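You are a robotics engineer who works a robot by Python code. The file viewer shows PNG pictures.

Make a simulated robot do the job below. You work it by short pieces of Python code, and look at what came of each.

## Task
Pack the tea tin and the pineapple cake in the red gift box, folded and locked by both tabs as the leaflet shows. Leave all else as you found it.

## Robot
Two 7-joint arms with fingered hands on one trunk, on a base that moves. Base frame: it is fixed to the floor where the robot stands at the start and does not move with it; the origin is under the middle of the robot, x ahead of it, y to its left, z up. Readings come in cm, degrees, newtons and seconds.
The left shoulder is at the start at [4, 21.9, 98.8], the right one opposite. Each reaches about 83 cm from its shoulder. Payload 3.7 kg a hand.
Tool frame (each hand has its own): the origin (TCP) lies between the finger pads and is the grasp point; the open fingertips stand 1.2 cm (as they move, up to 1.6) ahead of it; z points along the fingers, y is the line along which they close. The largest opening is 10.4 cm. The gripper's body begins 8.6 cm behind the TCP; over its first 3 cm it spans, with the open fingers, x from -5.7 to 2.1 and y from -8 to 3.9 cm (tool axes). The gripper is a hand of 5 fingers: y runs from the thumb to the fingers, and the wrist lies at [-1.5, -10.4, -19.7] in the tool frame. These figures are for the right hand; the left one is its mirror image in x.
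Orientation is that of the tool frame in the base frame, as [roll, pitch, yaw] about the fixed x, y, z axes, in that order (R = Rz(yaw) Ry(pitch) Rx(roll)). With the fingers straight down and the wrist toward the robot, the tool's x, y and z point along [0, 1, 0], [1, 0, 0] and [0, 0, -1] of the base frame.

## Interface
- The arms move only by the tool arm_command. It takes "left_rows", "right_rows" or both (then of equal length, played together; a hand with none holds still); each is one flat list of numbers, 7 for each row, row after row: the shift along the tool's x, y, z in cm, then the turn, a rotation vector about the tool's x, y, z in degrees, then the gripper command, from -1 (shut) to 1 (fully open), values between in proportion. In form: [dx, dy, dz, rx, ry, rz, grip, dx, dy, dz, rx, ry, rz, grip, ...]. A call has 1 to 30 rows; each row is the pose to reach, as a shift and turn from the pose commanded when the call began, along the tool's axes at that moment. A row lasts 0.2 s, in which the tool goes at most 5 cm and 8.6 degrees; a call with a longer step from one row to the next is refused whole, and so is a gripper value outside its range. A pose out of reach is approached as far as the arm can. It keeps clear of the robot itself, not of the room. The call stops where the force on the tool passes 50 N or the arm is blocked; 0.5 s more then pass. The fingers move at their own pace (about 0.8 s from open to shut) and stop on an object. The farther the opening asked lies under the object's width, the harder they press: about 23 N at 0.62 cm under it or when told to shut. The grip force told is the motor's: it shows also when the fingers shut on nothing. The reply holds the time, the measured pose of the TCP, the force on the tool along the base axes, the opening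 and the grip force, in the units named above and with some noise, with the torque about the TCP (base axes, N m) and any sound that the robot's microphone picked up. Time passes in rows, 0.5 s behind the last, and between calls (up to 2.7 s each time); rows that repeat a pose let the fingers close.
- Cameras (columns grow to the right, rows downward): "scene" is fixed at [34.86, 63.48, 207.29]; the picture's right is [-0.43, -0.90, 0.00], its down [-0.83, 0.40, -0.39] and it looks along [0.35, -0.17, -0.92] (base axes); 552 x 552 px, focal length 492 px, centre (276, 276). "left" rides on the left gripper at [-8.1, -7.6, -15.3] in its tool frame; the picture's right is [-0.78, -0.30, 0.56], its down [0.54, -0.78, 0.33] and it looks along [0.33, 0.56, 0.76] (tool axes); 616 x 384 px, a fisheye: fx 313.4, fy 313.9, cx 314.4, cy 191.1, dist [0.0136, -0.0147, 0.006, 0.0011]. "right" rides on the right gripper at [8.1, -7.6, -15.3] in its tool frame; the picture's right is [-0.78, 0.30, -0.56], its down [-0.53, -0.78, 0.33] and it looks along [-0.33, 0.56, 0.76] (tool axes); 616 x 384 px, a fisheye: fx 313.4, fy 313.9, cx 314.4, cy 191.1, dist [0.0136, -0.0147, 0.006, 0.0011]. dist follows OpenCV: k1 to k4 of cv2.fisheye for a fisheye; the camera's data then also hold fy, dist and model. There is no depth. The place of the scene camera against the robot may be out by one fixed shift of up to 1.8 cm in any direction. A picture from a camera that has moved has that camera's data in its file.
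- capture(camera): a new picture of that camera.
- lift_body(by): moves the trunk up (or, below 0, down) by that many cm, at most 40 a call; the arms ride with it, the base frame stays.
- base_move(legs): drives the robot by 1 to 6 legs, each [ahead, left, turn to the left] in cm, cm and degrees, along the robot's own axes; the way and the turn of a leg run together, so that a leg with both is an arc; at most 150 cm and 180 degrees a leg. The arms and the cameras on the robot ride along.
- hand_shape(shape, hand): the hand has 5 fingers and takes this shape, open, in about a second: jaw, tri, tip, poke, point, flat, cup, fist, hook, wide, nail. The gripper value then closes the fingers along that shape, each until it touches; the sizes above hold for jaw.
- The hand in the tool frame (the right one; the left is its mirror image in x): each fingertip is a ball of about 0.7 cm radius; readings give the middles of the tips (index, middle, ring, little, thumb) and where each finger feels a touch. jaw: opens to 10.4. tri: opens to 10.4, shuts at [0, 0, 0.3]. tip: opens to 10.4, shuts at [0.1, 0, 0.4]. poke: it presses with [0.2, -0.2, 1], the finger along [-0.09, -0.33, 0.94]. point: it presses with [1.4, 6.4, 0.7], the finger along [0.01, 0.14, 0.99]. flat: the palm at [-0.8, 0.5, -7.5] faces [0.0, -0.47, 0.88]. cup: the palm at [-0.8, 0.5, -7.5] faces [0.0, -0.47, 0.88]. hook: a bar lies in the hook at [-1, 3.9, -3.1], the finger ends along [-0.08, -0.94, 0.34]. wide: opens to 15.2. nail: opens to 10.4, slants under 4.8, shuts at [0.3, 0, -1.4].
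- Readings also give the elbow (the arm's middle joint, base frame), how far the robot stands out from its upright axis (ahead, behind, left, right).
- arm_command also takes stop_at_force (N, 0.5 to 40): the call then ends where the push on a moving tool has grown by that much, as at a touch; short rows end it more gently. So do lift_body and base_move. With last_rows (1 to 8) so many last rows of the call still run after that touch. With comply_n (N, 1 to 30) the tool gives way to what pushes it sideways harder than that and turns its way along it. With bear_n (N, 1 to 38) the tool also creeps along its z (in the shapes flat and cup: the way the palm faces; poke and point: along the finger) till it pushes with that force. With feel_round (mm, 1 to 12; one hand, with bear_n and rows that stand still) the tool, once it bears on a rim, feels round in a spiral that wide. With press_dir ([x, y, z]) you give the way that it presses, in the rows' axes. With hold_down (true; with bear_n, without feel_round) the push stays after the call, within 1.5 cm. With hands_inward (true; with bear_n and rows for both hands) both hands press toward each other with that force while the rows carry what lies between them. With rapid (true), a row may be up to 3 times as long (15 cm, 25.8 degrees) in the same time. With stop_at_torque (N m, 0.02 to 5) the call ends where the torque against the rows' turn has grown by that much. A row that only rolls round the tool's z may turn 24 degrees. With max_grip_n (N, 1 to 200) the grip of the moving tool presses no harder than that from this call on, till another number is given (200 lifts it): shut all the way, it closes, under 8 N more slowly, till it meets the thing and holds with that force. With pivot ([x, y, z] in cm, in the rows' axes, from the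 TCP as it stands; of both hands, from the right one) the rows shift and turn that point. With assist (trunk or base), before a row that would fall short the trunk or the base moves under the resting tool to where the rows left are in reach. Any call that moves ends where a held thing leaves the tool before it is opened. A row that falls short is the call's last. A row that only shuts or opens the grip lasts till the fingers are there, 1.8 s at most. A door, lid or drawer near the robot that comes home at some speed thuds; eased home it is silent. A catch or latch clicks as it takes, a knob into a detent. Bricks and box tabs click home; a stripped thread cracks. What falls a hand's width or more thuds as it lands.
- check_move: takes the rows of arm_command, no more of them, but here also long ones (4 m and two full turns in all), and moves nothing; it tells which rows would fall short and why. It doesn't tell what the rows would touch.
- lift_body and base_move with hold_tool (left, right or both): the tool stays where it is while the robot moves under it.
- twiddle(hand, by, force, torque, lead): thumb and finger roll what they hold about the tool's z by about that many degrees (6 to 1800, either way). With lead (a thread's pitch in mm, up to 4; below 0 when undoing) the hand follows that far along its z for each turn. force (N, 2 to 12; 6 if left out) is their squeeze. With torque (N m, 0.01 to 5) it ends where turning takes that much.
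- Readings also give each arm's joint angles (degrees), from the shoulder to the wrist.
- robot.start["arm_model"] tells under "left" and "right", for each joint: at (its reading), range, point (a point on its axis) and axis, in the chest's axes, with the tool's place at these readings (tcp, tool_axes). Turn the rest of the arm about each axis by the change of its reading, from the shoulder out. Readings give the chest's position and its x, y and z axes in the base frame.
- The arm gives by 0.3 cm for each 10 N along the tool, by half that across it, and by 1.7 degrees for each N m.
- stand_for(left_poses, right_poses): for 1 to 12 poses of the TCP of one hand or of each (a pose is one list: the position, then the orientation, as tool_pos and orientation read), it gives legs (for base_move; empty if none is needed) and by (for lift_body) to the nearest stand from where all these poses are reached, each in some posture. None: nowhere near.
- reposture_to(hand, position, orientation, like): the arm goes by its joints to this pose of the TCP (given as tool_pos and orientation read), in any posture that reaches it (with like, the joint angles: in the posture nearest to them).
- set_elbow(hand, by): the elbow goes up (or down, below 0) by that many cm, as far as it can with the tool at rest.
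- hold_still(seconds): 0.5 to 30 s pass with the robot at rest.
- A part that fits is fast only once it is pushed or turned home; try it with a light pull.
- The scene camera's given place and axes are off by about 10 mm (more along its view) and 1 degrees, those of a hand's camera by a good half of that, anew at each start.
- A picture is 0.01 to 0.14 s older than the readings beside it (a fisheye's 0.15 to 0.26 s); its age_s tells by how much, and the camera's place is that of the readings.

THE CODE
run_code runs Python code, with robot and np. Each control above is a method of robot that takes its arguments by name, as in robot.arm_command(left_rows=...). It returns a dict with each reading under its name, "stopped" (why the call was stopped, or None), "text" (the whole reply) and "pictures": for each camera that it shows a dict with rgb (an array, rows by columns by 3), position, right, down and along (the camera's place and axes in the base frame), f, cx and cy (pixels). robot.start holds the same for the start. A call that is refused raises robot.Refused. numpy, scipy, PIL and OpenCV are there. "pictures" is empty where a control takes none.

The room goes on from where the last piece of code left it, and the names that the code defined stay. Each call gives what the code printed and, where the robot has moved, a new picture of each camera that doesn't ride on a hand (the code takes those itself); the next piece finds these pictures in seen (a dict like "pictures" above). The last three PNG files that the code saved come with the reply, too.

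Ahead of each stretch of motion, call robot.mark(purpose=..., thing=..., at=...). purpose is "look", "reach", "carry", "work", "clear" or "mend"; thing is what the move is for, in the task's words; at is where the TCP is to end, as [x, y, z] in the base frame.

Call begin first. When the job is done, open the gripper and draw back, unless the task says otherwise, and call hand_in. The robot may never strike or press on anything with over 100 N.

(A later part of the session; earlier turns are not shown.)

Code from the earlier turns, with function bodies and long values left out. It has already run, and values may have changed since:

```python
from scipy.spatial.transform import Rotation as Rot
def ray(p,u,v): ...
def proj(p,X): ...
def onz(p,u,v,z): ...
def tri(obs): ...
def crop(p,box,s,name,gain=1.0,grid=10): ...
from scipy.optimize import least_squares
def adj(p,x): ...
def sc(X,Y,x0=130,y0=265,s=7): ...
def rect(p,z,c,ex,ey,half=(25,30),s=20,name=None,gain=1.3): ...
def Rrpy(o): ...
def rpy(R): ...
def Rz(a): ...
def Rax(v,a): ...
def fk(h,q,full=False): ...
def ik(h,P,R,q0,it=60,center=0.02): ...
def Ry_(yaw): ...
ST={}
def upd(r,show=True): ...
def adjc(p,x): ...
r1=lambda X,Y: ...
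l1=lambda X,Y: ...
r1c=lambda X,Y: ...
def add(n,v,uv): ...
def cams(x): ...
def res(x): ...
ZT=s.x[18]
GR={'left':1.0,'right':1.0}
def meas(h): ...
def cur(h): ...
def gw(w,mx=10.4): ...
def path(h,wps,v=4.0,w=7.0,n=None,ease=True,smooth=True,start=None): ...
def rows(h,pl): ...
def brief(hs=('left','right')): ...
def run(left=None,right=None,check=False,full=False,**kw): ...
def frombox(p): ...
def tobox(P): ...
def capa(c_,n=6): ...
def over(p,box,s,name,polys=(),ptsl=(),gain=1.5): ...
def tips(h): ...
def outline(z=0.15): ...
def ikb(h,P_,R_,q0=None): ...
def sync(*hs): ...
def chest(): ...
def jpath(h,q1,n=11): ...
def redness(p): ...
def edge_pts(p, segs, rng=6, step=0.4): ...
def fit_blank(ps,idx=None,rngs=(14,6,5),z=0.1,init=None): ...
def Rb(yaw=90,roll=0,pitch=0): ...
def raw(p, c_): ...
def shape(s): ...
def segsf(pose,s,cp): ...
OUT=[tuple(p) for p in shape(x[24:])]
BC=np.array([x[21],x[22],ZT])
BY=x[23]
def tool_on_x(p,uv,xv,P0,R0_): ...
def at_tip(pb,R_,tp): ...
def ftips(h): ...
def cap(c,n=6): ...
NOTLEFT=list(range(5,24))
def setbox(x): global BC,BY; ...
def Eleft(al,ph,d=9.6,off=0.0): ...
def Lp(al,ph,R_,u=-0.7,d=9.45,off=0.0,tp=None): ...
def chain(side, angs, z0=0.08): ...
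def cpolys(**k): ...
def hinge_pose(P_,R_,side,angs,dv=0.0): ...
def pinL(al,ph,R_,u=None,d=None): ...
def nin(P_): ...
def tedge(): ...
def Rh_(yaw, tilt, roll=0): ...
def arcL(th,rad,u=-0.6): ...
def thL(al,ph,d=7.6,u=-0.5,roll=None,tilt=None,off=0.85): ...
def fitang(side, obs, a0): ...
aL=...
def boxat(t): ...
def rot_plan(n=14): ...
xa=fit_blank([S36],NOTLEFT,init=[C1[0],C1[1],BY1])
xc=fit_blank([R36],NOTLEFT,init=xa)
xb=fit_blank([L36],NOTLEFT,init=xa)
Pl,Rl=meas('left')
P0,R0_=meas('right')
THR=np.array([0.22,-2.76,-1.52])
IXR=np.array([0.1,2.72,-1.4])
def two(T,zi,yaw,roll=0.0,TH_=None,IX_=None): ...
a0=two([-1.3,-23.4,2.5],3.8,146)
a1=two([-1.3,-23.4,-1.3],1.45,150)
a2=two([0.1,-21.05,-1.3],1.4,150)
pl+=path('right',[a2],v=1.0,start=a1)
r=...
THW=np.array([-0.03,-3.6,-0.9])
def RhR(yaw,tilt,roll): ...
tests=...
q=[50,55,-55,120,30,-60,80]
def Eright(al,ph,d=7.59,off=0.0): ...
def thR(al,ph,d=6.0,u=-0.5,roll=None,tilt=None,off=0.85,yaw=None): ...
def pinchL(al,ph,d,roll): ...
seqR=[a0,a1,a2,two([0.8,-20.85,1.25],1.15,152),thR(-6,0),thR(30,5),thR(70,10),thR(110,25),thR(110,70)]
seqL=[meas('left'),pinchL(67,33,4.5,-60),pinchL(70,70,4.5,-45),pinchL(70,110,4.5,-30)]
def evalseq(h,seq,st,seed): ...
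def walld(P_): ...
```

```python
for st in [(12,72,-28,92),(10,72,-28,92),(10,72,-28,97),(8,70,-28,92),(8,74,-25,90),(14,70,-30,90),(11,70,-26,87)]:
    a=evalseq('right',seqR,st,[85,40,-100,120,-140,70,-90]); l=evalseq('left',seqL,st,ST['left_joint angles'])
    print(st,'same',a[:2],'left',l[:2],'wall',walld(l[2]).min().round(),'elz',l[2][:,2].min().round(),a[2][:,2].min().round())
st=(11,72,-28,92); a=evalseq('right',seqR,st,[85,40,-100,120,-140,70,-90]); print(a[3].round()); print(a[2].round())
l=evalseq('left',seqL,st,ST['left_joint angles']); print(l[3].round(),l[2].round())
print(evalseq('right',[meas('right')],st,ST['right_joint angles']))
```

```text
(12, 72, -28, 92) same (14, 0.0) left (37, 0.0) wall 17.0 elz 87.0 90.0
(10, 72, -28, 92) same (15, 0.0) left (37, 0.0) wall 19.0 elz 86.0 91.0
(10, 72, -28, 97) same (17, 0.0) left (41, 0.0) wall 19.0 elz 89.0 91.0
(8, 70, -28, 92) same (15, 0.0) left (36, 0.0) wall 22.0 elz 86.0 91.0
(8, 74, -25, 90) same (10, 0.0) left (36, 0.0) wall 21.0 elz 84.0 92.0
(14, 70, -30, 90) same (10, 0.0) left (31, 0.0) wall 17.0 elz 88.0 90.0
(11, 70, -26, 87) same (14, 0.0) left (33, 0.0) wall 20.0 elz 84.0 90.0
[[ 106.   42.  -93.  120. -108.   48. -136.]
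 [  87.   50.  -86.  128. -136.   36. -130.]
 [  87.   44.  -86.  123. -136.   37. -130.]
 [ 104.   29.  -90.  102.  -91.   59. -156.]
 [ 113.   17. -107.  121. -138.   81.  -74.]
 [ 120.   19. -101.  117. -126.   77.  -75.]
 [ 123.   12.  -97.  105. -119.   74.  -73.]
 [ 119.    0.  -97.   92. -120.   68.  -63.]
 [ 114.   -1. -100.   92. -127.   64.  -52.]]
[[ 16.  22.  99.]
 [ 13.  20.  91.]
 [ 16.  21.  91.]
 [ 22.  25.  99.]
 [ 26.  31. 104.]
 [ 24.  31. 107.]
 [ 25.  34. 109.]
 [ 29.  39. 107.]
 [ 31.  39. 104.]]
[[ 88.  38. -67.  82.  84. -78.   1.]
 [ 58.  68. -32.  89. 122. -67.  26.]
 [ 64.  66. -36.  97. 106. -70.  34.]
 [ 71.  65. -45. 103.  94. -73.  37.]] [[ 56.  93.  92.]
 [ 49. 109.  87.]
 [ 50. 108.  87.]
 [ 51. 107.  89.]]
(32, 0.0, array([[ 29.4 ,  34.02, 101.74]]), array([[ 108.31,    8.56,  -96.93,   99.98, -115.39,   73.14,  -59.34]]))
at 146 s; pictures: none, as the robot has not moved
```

```python
robot.mark(purpose='reach',thing='tab of the side flap',at=[float(x) for x in a2[0]])
r=upd(robot.base_move(legs=[[-3.85,9.7,-22.8]],hold_tool='both'),False); print(r['stopped'],r['robot x, y, heading'])
r=upd(robot.lift_body(by=-11,hold_tool='both')); sync()
S38=capa('scene',4); R38=capa('right',4); L38=capa('left',4)
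xa=fit_blank([S38],NOTLEFT); xc=fit_blank([R38],NOTLEFT); xb=fit_blank([L38],NOTLEFT); setbox((xa+xb+xc)/3)
print('n0',nin(BC),'tab corner',nin(frombox([0,-21.13,0]))); ftips('left'); ftips('right')
P0,R0_=meas('right')
a0=two([-1.3,-23.4,2.5],3.8,146); a1=two([-1.3,-23.4,-1.3],1.45,150); a2=two([0.1,-21.05,-1.3],1.4,150)
pl=path('right',[(P0+Rz(BY)@np.array([0,-1.5,3]),R0_),a0,a1],v=2.5,w=7.5); pl+=path('right',[a2],v=1.0,start=a1)
r=run(right=pl,check=True)
```

```text
None [10.24, 72.13, -28.2]
clock: 152.4
left_tool_pos: [68.95, 59.36, 81.66]
left_orientation: [-175.5, -0.2, 20.6]
left_ft_force: [-0.5, -1.0, 6.5]
left_still pressing with: 6
left_ft_torque: [-0.13, -0.03, -0.01]
left_width: 3.01
left_gripper_force: 0.1
left_shape: nail
left_fingertips: [[-0.2, 2.27, -1.43], [0.89, -0.43, -4.78], [2.54, -0.68, -5.47], [3.7, -0.8, -6.17], [-0.21, -2.28, -1.56]]
left_touch: [[-0.49, 2.01, -0.66], -, -, -, -]
left_joint angles: [77.6, 37.0, -60.1, 82.5, 76.9, -77.7, -1.0]
left_elbow: [55.02, 93.33, 92.61]
right_tool_pos: [59.22, 59.48, 81.54]
right_orientation: [-178.7, -25.2, 47.9]
right_ft_force: [0.1, -0.7, 0.6]
right_ft_torque: [-0.02, 0.0, -0.01]
right_width: 4.01
right_gripper_force: 0.1
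right_shape: nail
right_fingertips: [[0.11, 2.7, -1.4], [-0.92, -0.46, -4.71], [-2.49, -0.71, -5.51], [-3.64, -0.81, -6.08], [0.19, -2.78, -1.53]]
right_touch: [[-0.28, 2.26, -0.74], -, -, -, -]
right_joint angles: [96.3, 8.8, -93.3, 99.8, -126.5, 77.0, -60.7]
right_elbow: [29.91, 33.77, 100.6]
trunk travel left (down, up): [-20.8, 26.3]
robot x, y, heading: [10.24, 72.13, -28.2]
stands out: [64.4, 43.3, 47.5, 29.7]
chest position: [10.36, 72.32, 97.13]
chest axes: [[0.8831, -0.4691, -0.0015], [0.4691, 0.8831, -0.0008], [0.0017, 0.0001, 1.0]]
fit [ 61.94  67.23 -36.56] n [164] med 0.18
fit [ 62.07  67.22 -36.55] n [103] med 0.54
fit [ 62.17  67.21 -36.65] n [55] med 0.26
n0 4.482340217018107 tab corner -1.6572936219258416
left index [12.1  -3.66  1.01] thumb [ 8.29 -1.22  1.49] tool [-0.2, 2.27, -1.43] [-0.21, -2.28, -1.56]
  touch [array([11.68, -3.73,  0.26]), None, None, None, None]
right index [ 5.01 -8.63  0.9 ] thumb [-0.45 -8.14  1.16] tool [0.11, 2.7, -1.4] [0.19, -2.78, -1.53]
  touch [array([ 4.55, -8.67,  0.15]), None, None, None, None]
CHECK 18 every row is in reach
right fingertips at the last pose, as now bent (base frame): [[53.9, 52.0, 83.2], [50.3, 49.3, 84.5], [50.3, 47.6, 85.0], [50.4, 46.4, 85.5], [49.5, 50.1, 80.5]]
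at 152 s; pictures: scene
```

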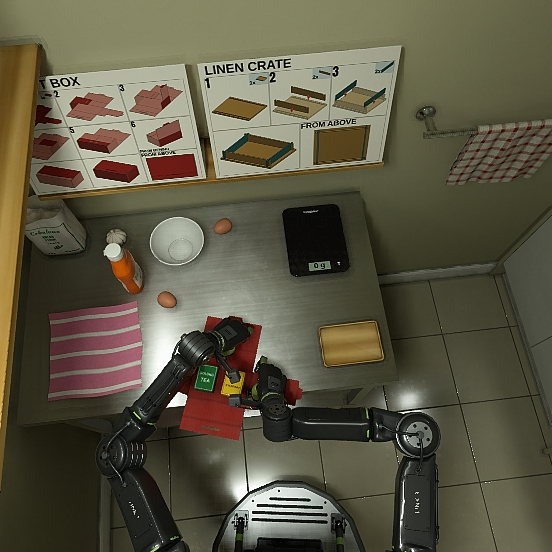

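```python
pl=path('right',[(P0+Rz(BY)@np.array([0,-1.5,3]),R0_),a0,a1],v=2.5,w=7.5)
r=run(right=pl[:-2]); sync('right')
r=run(right=path('right',[a1,a2],v=1.0,w=6,smooth=False),stop_at_force=3); ftips('right')
R39=capa('right',4)
over(R39,(170,130,430,384),4,'a.png',[outline(),tedge()],tips('right'),1.8)
over(R39,(0,0,616,384),2,'b.png',[outline(),tedge()]+cpolys(L=aL),tips('right'),1.5)
fit_blank([R39],NOTLEFT);
```

```text
t 155.5 stopped None {}
right pos [49.91 49.96 83.1 ] box [  0.53 -21.1    1.2 ] rpy [158.9, 0.1, 111.1] F [0.3, -0.6, 0.2] w 4.09 gf 0.0 q [  99.   45.  -99.  124. -129.   38. -128.] el [ 14.  21. 100.]
t 157.9 stopped None {}
right pos [52.48 51.41 80.48] box [  1.73 -18.4   -1.42] rpy [148.9, -0.5, 113.2] F [0.5, 0.1, 0.6] w 4.09 gf 0.0 q [  84.   44.  -93.  121. -150.   30. -121.] el [15. 22. 94.]
right index [  2.56 -16.92   1.19] thumb [  0.08 -21.1   -1.63] tool [0.05, 2.8, -1.36] [0.06, -2.82, -1.45]
fit [ 62.04  67.24 -36.72] n [109] med 0.42
at 158 s; pictures: scene, a.png, b.png
```

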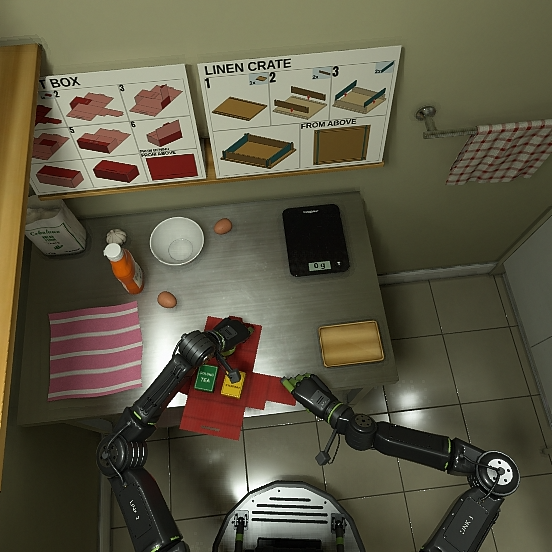

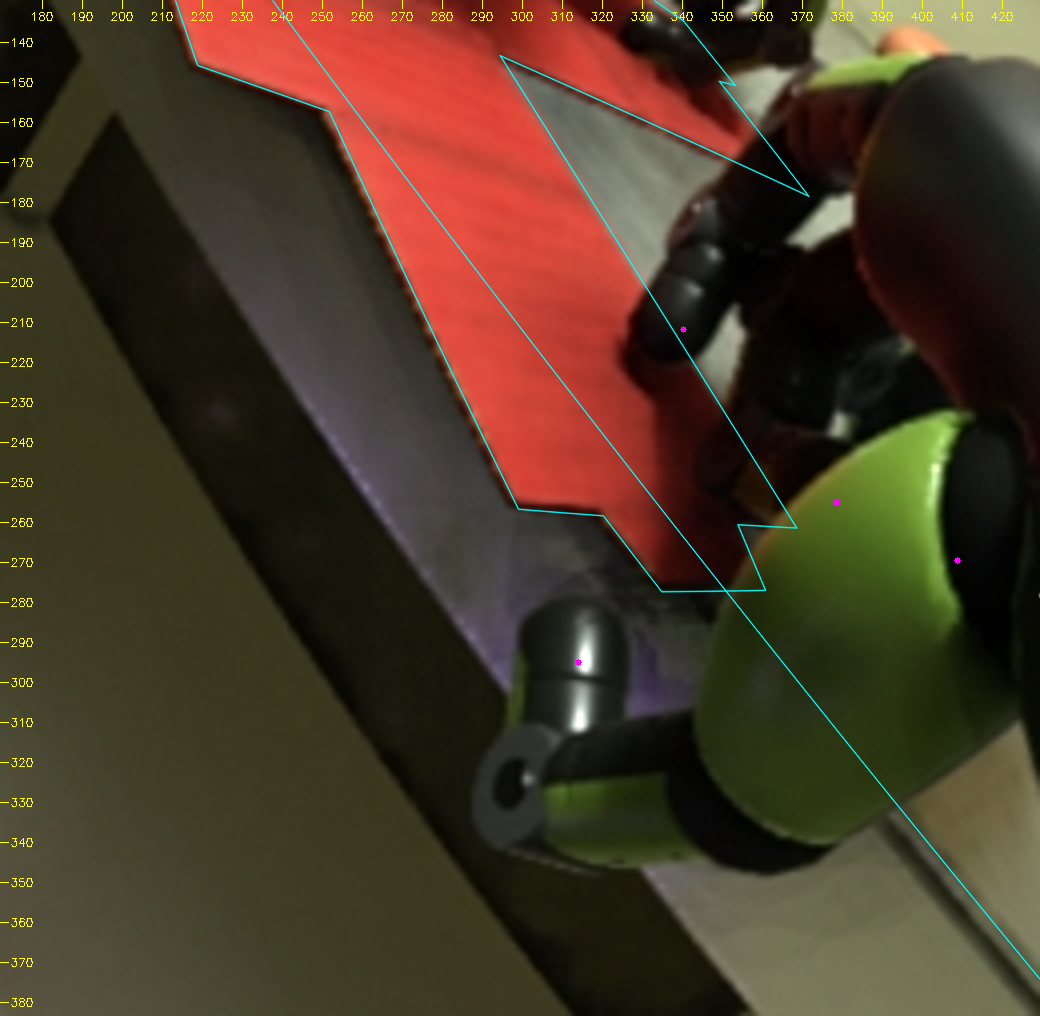

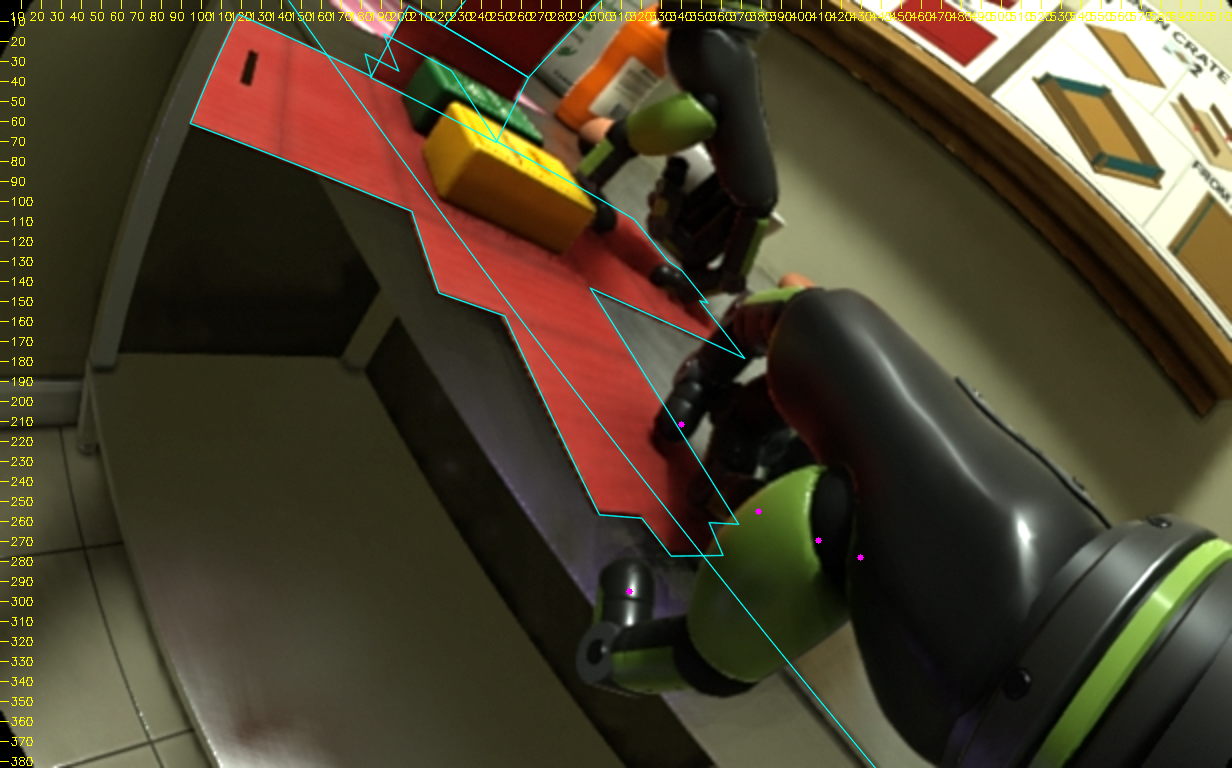

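```python
sync('right')
def tabpt(be,u,zi=1.3,rad=1.5,yaw=150): return two([u,-19.92-rad*np.cos(np.radians(be)),0.1+rad*np.sin(np.radians(be))],zi,yaw)
wps=[tabpt(-45,0.15),tabpt(-20,0.2),tabpt(5,0.3),tabpt(30,0.6),tabpt(55,0.8),tabpt(80,0.9,1.4)]
pl=path('right',wps,v=0.4,w=4)
r=run(right=pl,check=True)
if 'every row' in r['text']:
    robot.mark(purpose='work',thing='tab of the side flap',at=[float(x) for x in wps[-1][0]])
    r=run(right=pl,stop_at_force=3); ftips('right')
    R40=capa('right',4)
    over(R40,(230,170,400,360),6,'a.png',cpolys(R=(0,0,116)),tips('right'),2.0)
```

```text
CHECK 11 every row is in reach
right fingertips at the last pose, as now bent (base frame): [[56.0, 52.5, 83.3], [53.5, 50.3, 86.6], [53.9, 48.8, 87.4], [54.2, 47.7, 88.0], [50.9, 50.3, 83.4]]
t 160.8 stopped stopped in row 11 (right hand): the force on the tool changed by as much as was asked; the commanded pose now lies on the row's line, as far along as the tool got {'stopped in row 11 (right hand)': "the force on the tool changed by as much as was asked; the commanded pose now lies on the row's line, as far along as the tool got"}
right pos [53.23 51.07 81.98] box [  2.54 -18.23   0.08] rpy [-179.9, 0.4, 113.5] F [-1.0, 0.3, 0.6] w 4.15 gf 0.1 q [ 112.   26. -109.  102.  -90.   44. -152.] el [ 22.  27. 108.]
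    right_touch [[0.55, 2.49, -0.6], None, None, None, [0.56, -2.31, -1.39]]
right index [  3.77 -15.76   1.41] thumb [  1.07 -20.63   1.54] tool [0.15, 2.75, -1.33] [0.06, -2.82, -1.45]
  touch [array([  3.3 , -15.79,   0.67]), None, None, None, array([  0.89, -19.94,   1.47])]
at 161 s; pictures: scene, a.png
```

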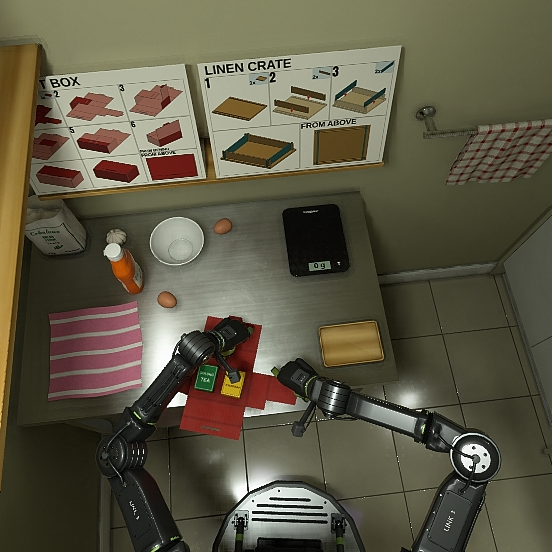

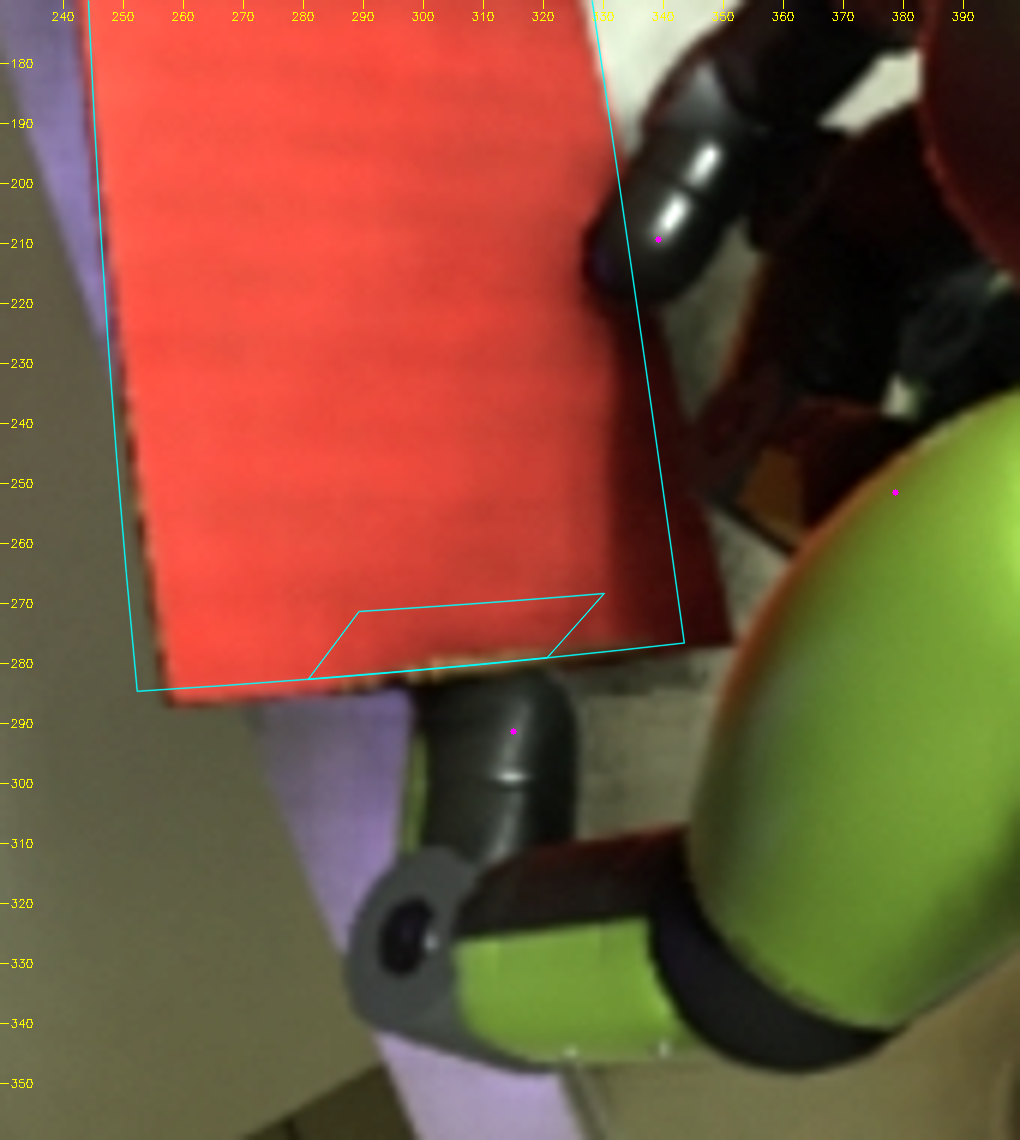

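```python
sync('right')
wps=[tabpt(58,0.9,1.05,1.55),tabpt(80,0.95,1.05,1.55),tabpt(100,1.0,1.1,1.55)]
pl=path('right',wps,v=0.3,w=2.5,ease=False)
r=run(right=pl,stop_at_force=6); ftips('right'); brief(['left'])
R41=capa('right',4)
over(R41,(230,170,400,360),6,'a.png',cpolys(R=(0,0,130)),tips('right'),2.0)
```

```text
t 162.5 stopped stopped in row 6 (right hand): the force on the tool changed by as much as was asked; the commanded pose now lies on the row's line, as far along as the tool got {'stopped in row 6 (right hand)': "the force on the tool changed by as much as was asked; the commanded pose now lies on the row's line, as far along as the tool got"}
right pos [53.34 51.3  82.11] box [  2.49 -17.98   0.21] rpy [-176.6, -0.3, 113.5] F [-3.8, -0.9, 5.8] w 4.02 gf 0.0 q [ 111.   24. -108.   99.  -86.   48. -155.] el [ 23.  28. 108.]
    right_touch [[0.51, 2.23, -0.73], None, None, None, [0.8, -2.39, -1.0]]
right index [  3.58 -15.64   1.48] thumb [  0.92 -20.23   1.84] tool [0.22, 2.49, -1.42] [0.24, -2.82, -1.46]
  touch [array([  3.18, -15.76,   0.81]), None, None, None, array([  0.64, -19.6 ,   1.36])]
left pos [68.97 59.39 81.66] box [10.22 -2.17 -0.24] rpy [-175.4, -0.2, 20.7] F [1.8, 0.3, 5.2] w 3.07 gf 0.1 q [ 77.  37. -60.  82.  77. -78.  -1.] el [55. 93. 93.]
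    left_touch [[-0.51, 2.08, -0.61], None, None, None, None]
at 162 s; pictures: scene, a.png
```

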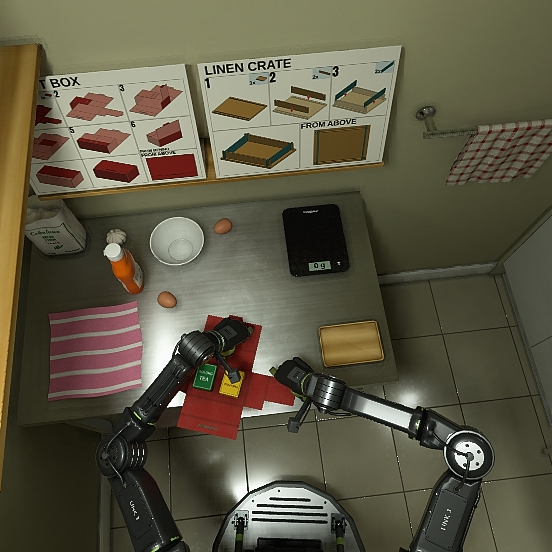

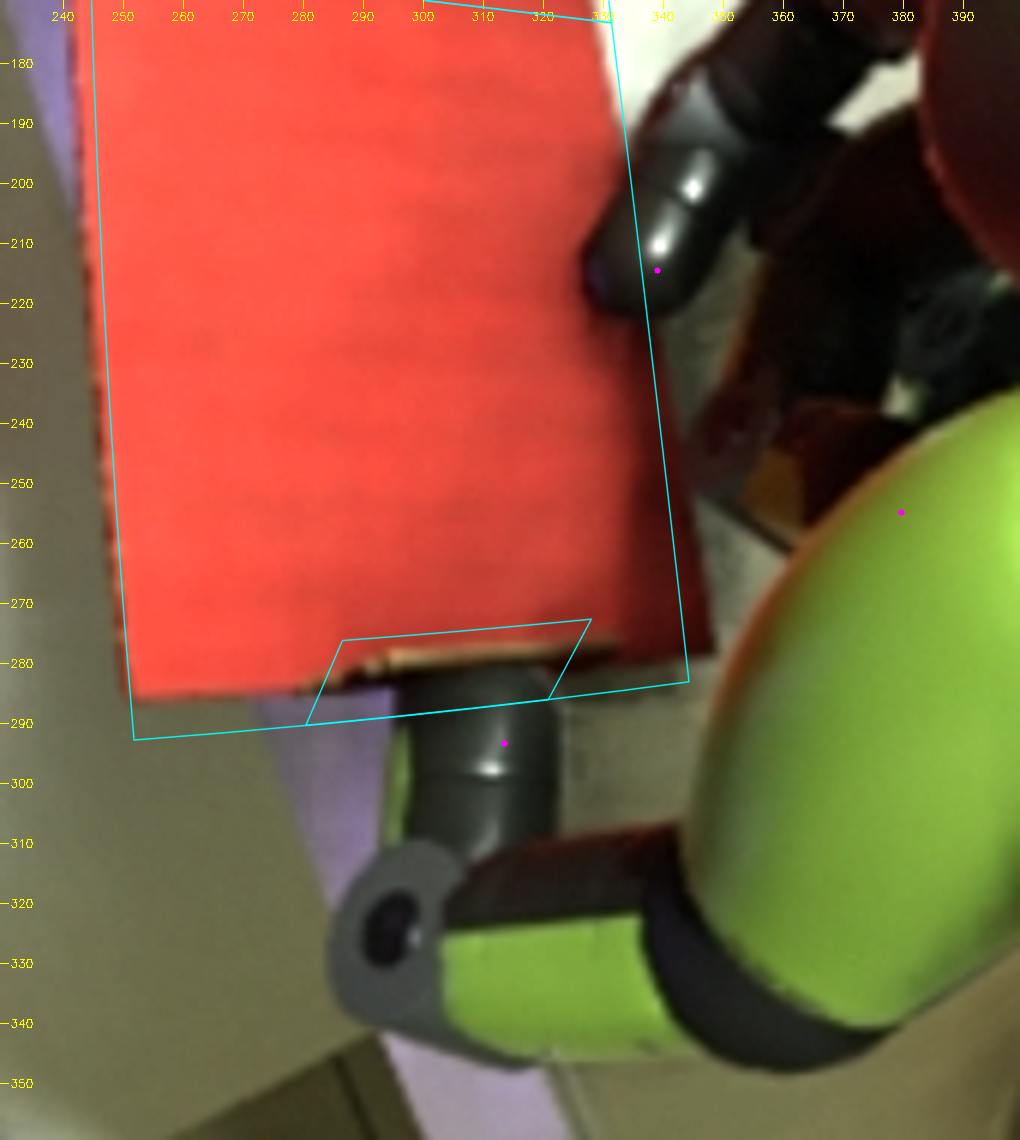

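```python
S41=capa('scene',6); xa=fit_blank([S41],list(range(5,9))+list(range(16,24)))
def fitcam(p,idx,pose=None,free=(0,1,2),rngs=(10,6,4),extra=None):
    O=np.array(OUT); pose=[BC[0],BC[1],BY] if pose is None else pose
    R=Rz(pose[2]); o=np.array([pose[0],pose[1],ZT+0.1]); S=[]
    for i in idx:
        A=o+R@np.r_[O[i],0]; Bq=o+R@np.r_[O[i+1],0]; d=(Bq-A)/np.linalg.norm(Bq-A); S.append((A,Bq,np.cross([0,0,1.],d)))
    def mk(x):
        q=dict(p); Q=Rot.from_rotvec(np.radians(x[3:])).as_matrix(); q['position']=p['position']+x[:3]
        for k in('right','down','along'): q[k]=Q@p[k]
        return q
    x=np.zeros(6)
    for rg in rngs:
        e=edge_pts(mk(x),S,rg); X=np.array([S[si][0]+(S[si][1]-S[si][0])*t for si,t,_,_ in e])
        f=lambda x: np.r_[((proj(mk(x),X)-np.array([k[2] for k in e]))*np.array([k[3] for k in e])).sum(1),x[3:]/0.15]
        s=least_squares(f,x,loss='soft_l1',f_scale=0.7); x=s.x
    print('cam shift(box)',R.T@x[:3],'rot',x[3:],'n',len(e),'med',np.median(np.abs(s.fun)).round(2)); return mk(x)
IDX=[5,6,7,8,9,10,11,15,16,17,18,19,20,21,22,23]
q41=fitcam(R41,IDX,xa); fitcam(R40,IDX); fitcam(R39,IDX); fitcam(R38,IDX)
old=(BC.copy(),BY); setbox(xa)
over(q41,(0,0,616,384),2,'a.png',[outline()]+cpolys(L=aL),tips('right'),1.5)
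over(S41,(170,300,330,450),7,'b.png',[outline(),tedge()],tips('right'),1.4)
print(ST['right_ft_torque'])
```

```text
fit [ 62.31  67.44 -38.06] n [166] med 0.15
cam shift(box) [-0.1   0.2  -0.39] rot [-0.22 -0.55 -0.29] n 120 med 0.23
cam shift(box) [-0.05  0.25  0.19] rot [-0.08  0.11 -0.2 ] n 88 med 0.31
cam shift(box) [ 0.02  0.06 -0.08] rot [-0.24 -0.2   0.05] n 109 med 0.23
cam shift(box) [ 0.02  0.02 -0.13] rot [ 0.03  0.04 -0.07] n 105 med 0.12
[0.15, -0.29, 0.11]
at 162 s; pictures: a.png, b.png
```

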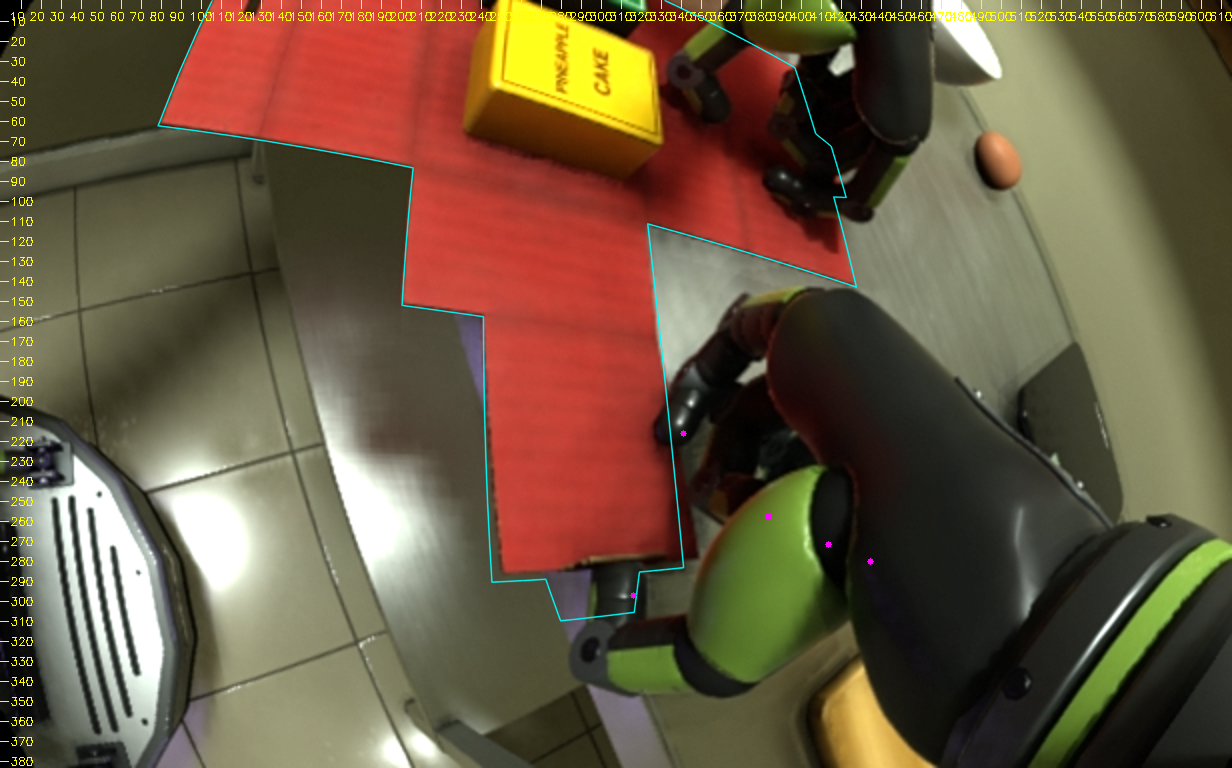

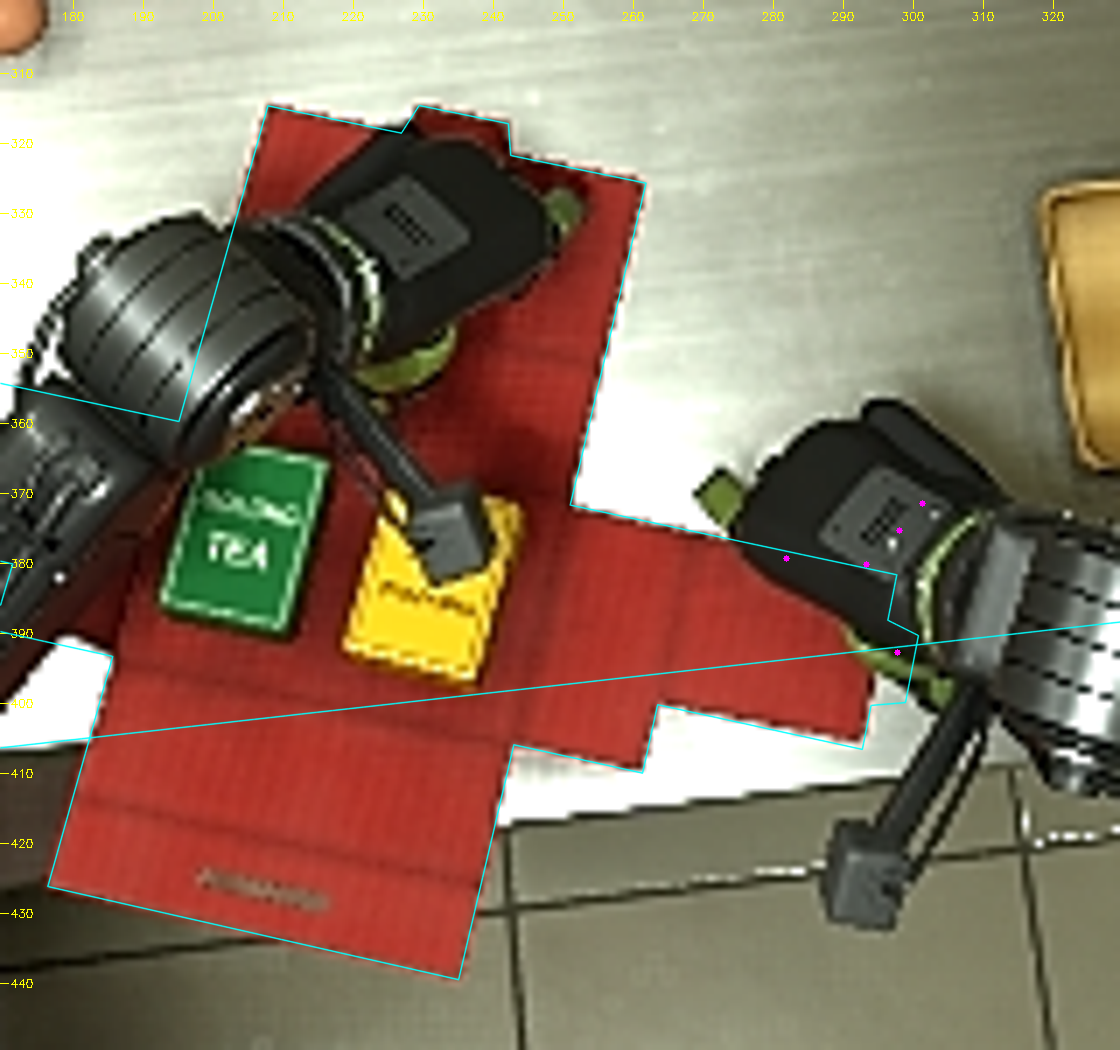

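```python
setbox(xa+[0.1,0,0]); sync('right'); ftips('right')
def T_(v,z,zi=1.08,u=1.0): return two([u,v,z],zi,150)
robot.mark(purpose='mend',thing='tab of the side flap',at=[float(x) for x in T_(-19.2,1.4)[0]])
r=run(right=path('right',[T_(-21.3,1.7,1.3),T_(-21.55,1.45,1.1)],v=0.5,w=3,ease=False)); ftips('right')
R42=capa('right',4); S42=capa('scene',4)
xb=fit_blank([S42],list(range(5,9))+list(range(16,24))); setbox(xb+[0.1,0,0]); fitcam(R42,IDX)
over(R42,(230,170,400,360),6,'a.png',cpolys(R=(0,0,50)),tips('right'),2.0)
```

```text
right index [  3.85 -15.94   1.48] thumb [  1.31 -20.59   1.84] tool [0.22, 2.49, -1.42] [0.24, -2.82, -1.46]
  touch [array([  3.45, -16.07,   0.81]), None, None, None, array([  1.  , -19.97,   1.36])]
t 163.6 stopped None {}
right pos [52.81 50.72 81.79] box [  2.75 -19.09  -0.11] rpy [-177.2, 0.2, 112.1] F [1.7, 3.1, 8.1] w 4.65 gf 0.0 q [ 112.   26. -109.  102.  -88.   47. -151.] el [ 22.  27. 108.]
    right_touch [[0.41, 2.78, -0.31], None, None, None, [1.13, -2.11, -1.0]]
right index [  4.16 -16.29   0.93] thumb [  0.98 -21.14   1.64] tool [0.17, 3.07, -1.19] [0.51, -2.74, -1.62]
  touch [array([  3.78, -16.46,   0.06]), None, None, None, array([  0.74, -20.31,   0.99])]
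fit [ 62.21  67.42 -37.82] n [166] med 0.16
cam shift(box) [ 0.16  0.27 -0.04] rot [ 0.02 -0.11 -0.11] n 109 med 0.18
at 165 s; pictures: scene, a.png
```

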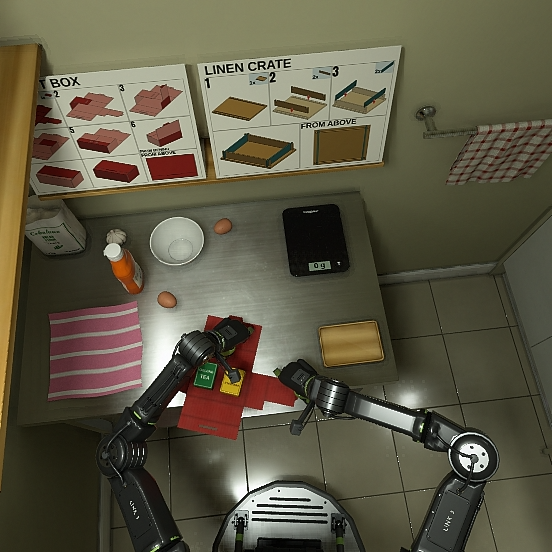

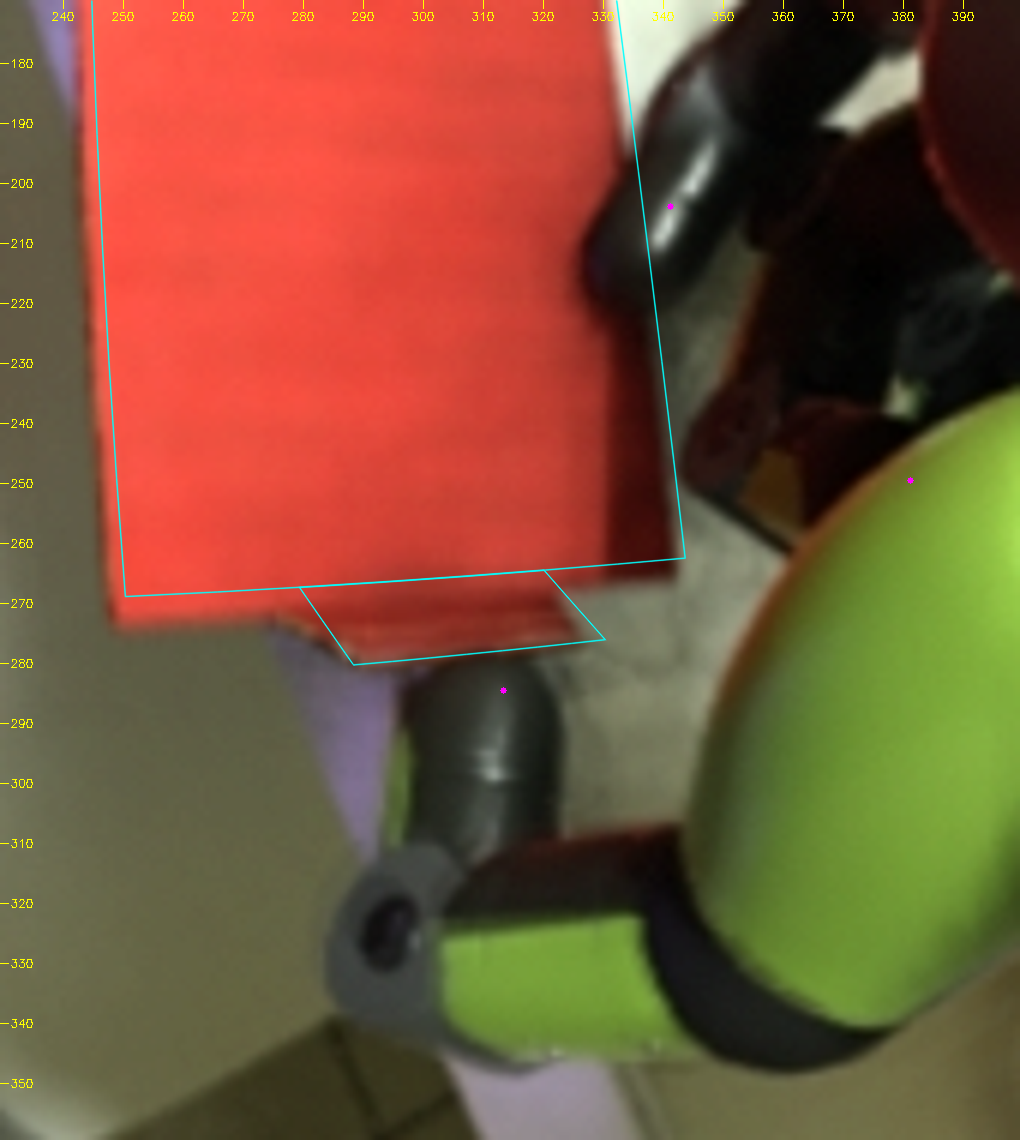

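```python
sync('right')
wps=[T_(-21.0,1.7,1.25),T_(-20.55,1.78,1.25),T_(-20.0,1.8,1.3)]
robot.mark(purpose='work',thing='tab of the side flap',at=[float(x) for x in wps[-1][0]])
r=run(right=path('right',wps,v=0.25,w=2.5,ease=False),stop_at_force=7); ftips('right'); brief(['left'])
def capl(c_,n=4):
    robot.capture(camera=c_); return capa(c_,n)
R43=capl('right'); S43=capa('scene',4)
xb=fit_blank([S43],list(range(5,9))+list(range(16,24))); setbox(xb+[0.1,0,0]); fitcam(R43,IDX)
over(R43,(230,170,400,360),6,'a.png',cpolys(R=(0,0,125)),tips('right'),2.0)
```

```text
t 166.3 stopped None {}
right pos [53.1  51.6  81.51] box [  2.43 -18.15  -0.39] rpy [-175.1, 0.0, 111.8] F [-1.8, -1.5, 3.3] w 4.16 gf 0.0 q [ 112.   23. -108.   99.  -87.   49. -152.] el [ 23.  29. 108.]
    right_touch [[0.56, 2.38, -0.66], None, None, None, [1.06, -2.27, -0.75]]
right index [  3.75 -15.68   0.76] thumb [  0.69 -20.29   1.43] tool [0.1, 2.69, -1.38] [0.41, -2.87, -1.58]
  touch [array([  3.17, -15.77,   0.07]), None, None, None, array([  0.4 , -19.51,   0.55])]
left pos [68.95 59.36 81.63] box [10.19 -2.3  -0.27] rpy [-175.5, -0.2, 20.7] F [1.4, 0.1, 6.4] w 3.08 gf 0.0 q [ 77.  37. -60.  82.  77. -78.  -1.] el [55. 93. 93.]
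    left_touch [[-0.55, 2.17, -0.64], None, None, None, None]
fit [ 62.23  67.44 -37.9 ] n [168] med 0.17
cam shift(box) [ 0.08  0.14 -0.02] rot [ 0.04 -0.06 -0.05] n 101 med 0.2
at 166 s; pictures: scene, a.png
```

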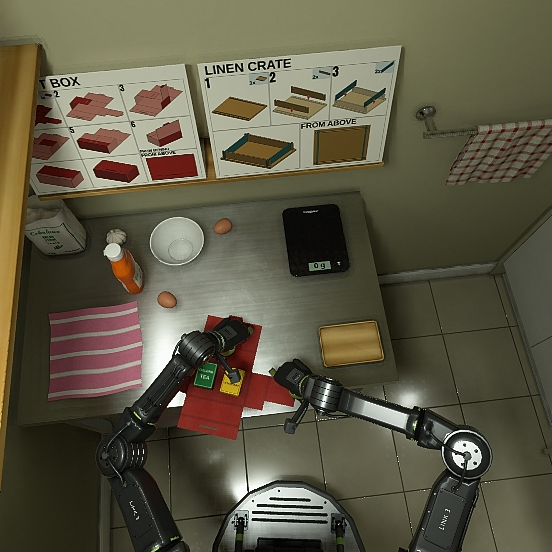

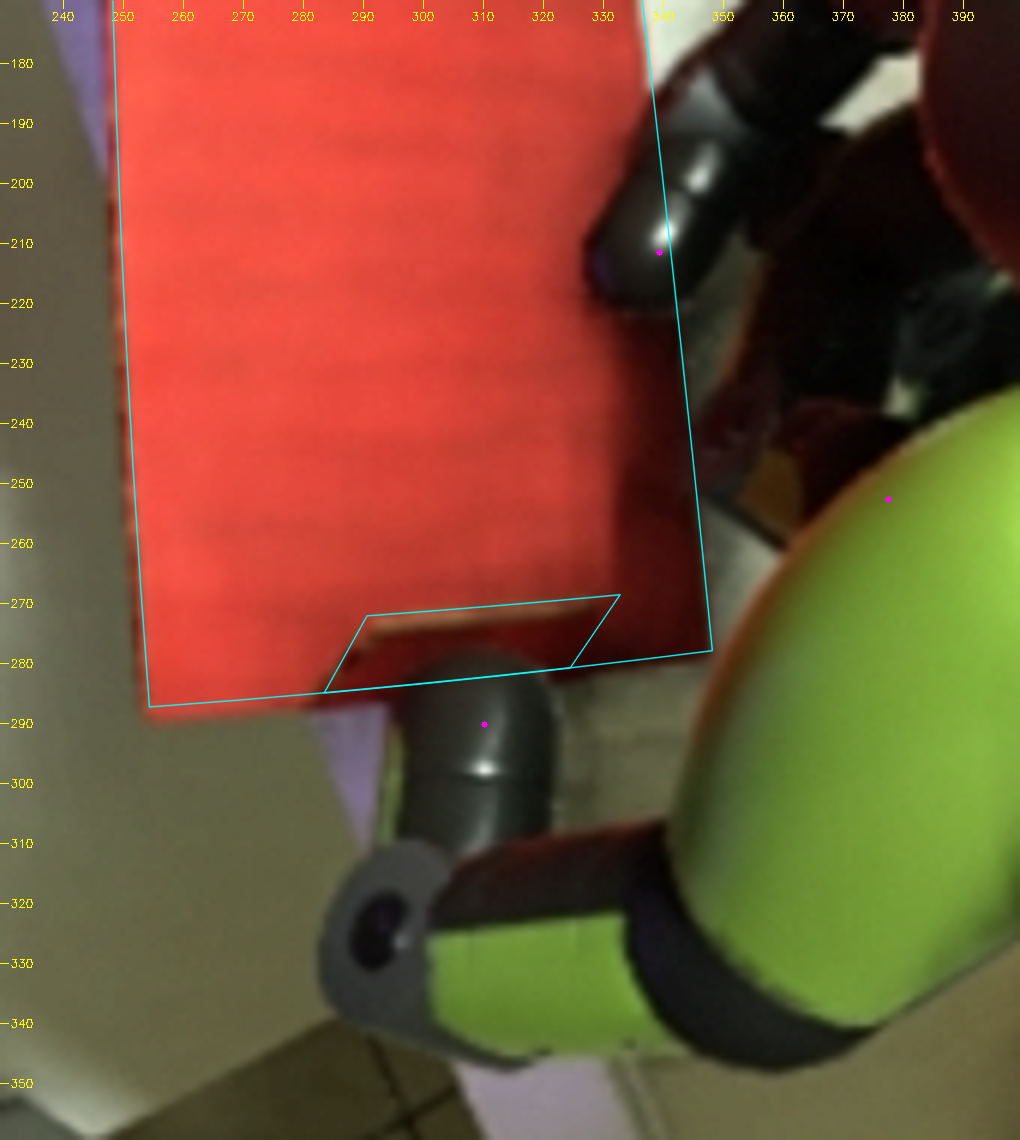

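```python
def rel(h,ds,**k):
    sync(h); P_,R_=meas(h); return path(h,[(P_+Rz(BY)@np.array(d,float),R_) for d in ds],ease=False,**k)
r=run(right=rel('right',[(0,0.3,0.3),(0,0.75,0.3),(0,0.95,0.1)],v=0.2),stop_at_force=6); ftips('right'); brief(['left'])
R44=capl('right'); S44=capa('scene',4)
xb=fit_blank([S44],list(range(5,9))+list(range(16,24))); setbox(xb+[0.1,0,0]); fitcam(R44,IDX)
over(R44,(230,170,400,360),6,'a.png',cpolys(R=(0,0,155)),tips('right'),2.0)
```

```text
t 167.8 stopped None {}
right pos [53.57 52.39 81.81] box [  2.33 -17.25  -0.09] rpy [-175.0, 0.1, 111.8] F [0.1, -0.4, 2.0] w 4.19 gf 0.0 q [ 112.   21. -108.   98.  -86.   49. -151.] el [ 24.  29. 108.]
    right_touch [[0.5, 2.47, -0.66], None, None, None, [0.16, -2.25, -0.73]]
right index [  3.67 -14.68   0.96] thumb [  0.59 -19.32   1.81] tool [0.14, 2.8, -1.3] [0.46, -2.82, -1.66]
  touch [array([  3.17, -14.83,   0.35]), None, None, None, array([  1.09, -19.05,   0.83])]
left pos [68.96 59.35 81.63] box [10.2  -2.31 -0.27] rpy [-175.4, -0.2, 20.6] F [0.5, 0.0, 5.6] w 3.06 gf 0.0 q [ 77.  37. -60.  82.  77. -78.  -1.] el [55. 93. 93.]
    left_touch [[-0.48, 2.21, -0.72], None, None, None, None]
fit [ 62.23  67.44 -37.89] n [161] med 0.17
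cam shift(box) [ 0.16  0.25 -0.  ] rot [ 0.04 -0.01 -0.07] n 110 med 0.19
at 168 s; pictures: scene, a.png
```

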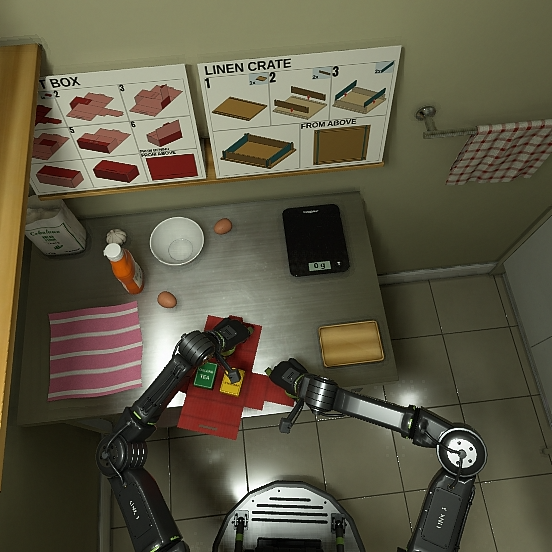

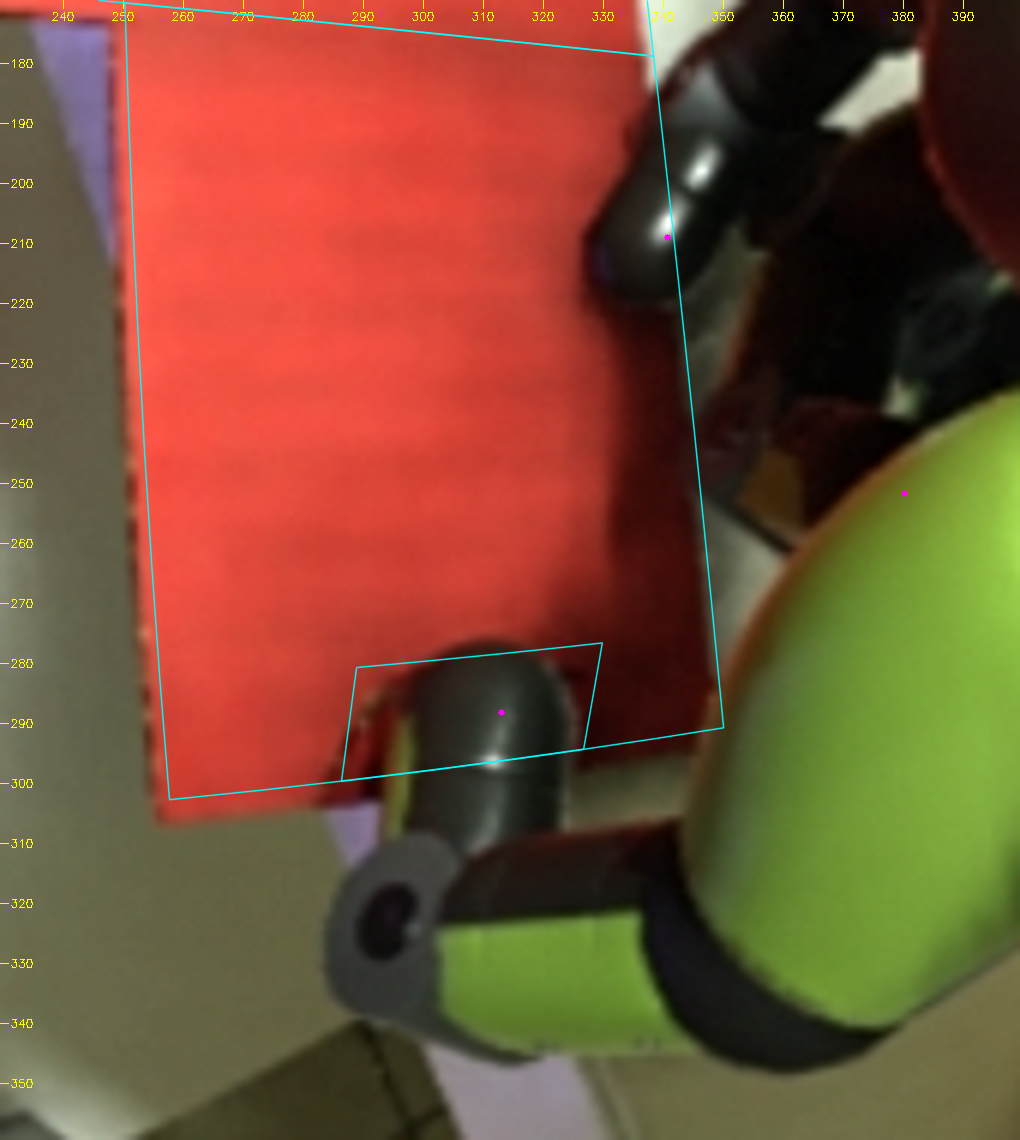

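```python
sync('right'); P0,R0_=meas('right')
THW=np.array([0.0,-3.6,-0.9])
Rk=Rh_(108,24,0)
h0=(at_tip([-2.8,-19.2,2.8],Rh_(125,8,0),THW),Rh_(125,8,0),gw(5.6))
robot.mark(purpose='reach',thing='tab flap of the gift box',at=[float(x) for x in at_tip([-0.9,-18.3,-1.3],Rk,THW)])
r=run(right=path('right',[(P0+[0,0,1.3],R0_),h0],v=1.5,w=7)); ftips('right')
R45=capl('right')
over(R45,(250,150,440,340),6,'a.png',cpolys(R=(0,0,90)),tips('right'),2.0)
fitcam(R45,IDX);
```

```text
t 169.5 stopped None {}
right pos [52.02 54.   84.06] box [  0.12 -16.94   2.16] rpy [171.7, 0.2, 87.3] F [0.7, -0.4, 0.1] w 5.57 gf 0.0 q [ 119.   20. -111.  116. -118.   56.  -95.] el [ 23.  31. 112.]
right index [  2.91 -14.91   3.52] thumb [ -2.9  -19.09   2.53] tool [0.04, 3.61, -0.85] [-0.02, -3.62, -0.9]
cam shift(box) [ 0.21  0.29 -0.17] rot [-0.2   0.1   0.02] n 172 med 0.19
at 169 s; pictures: scene, a.png
```

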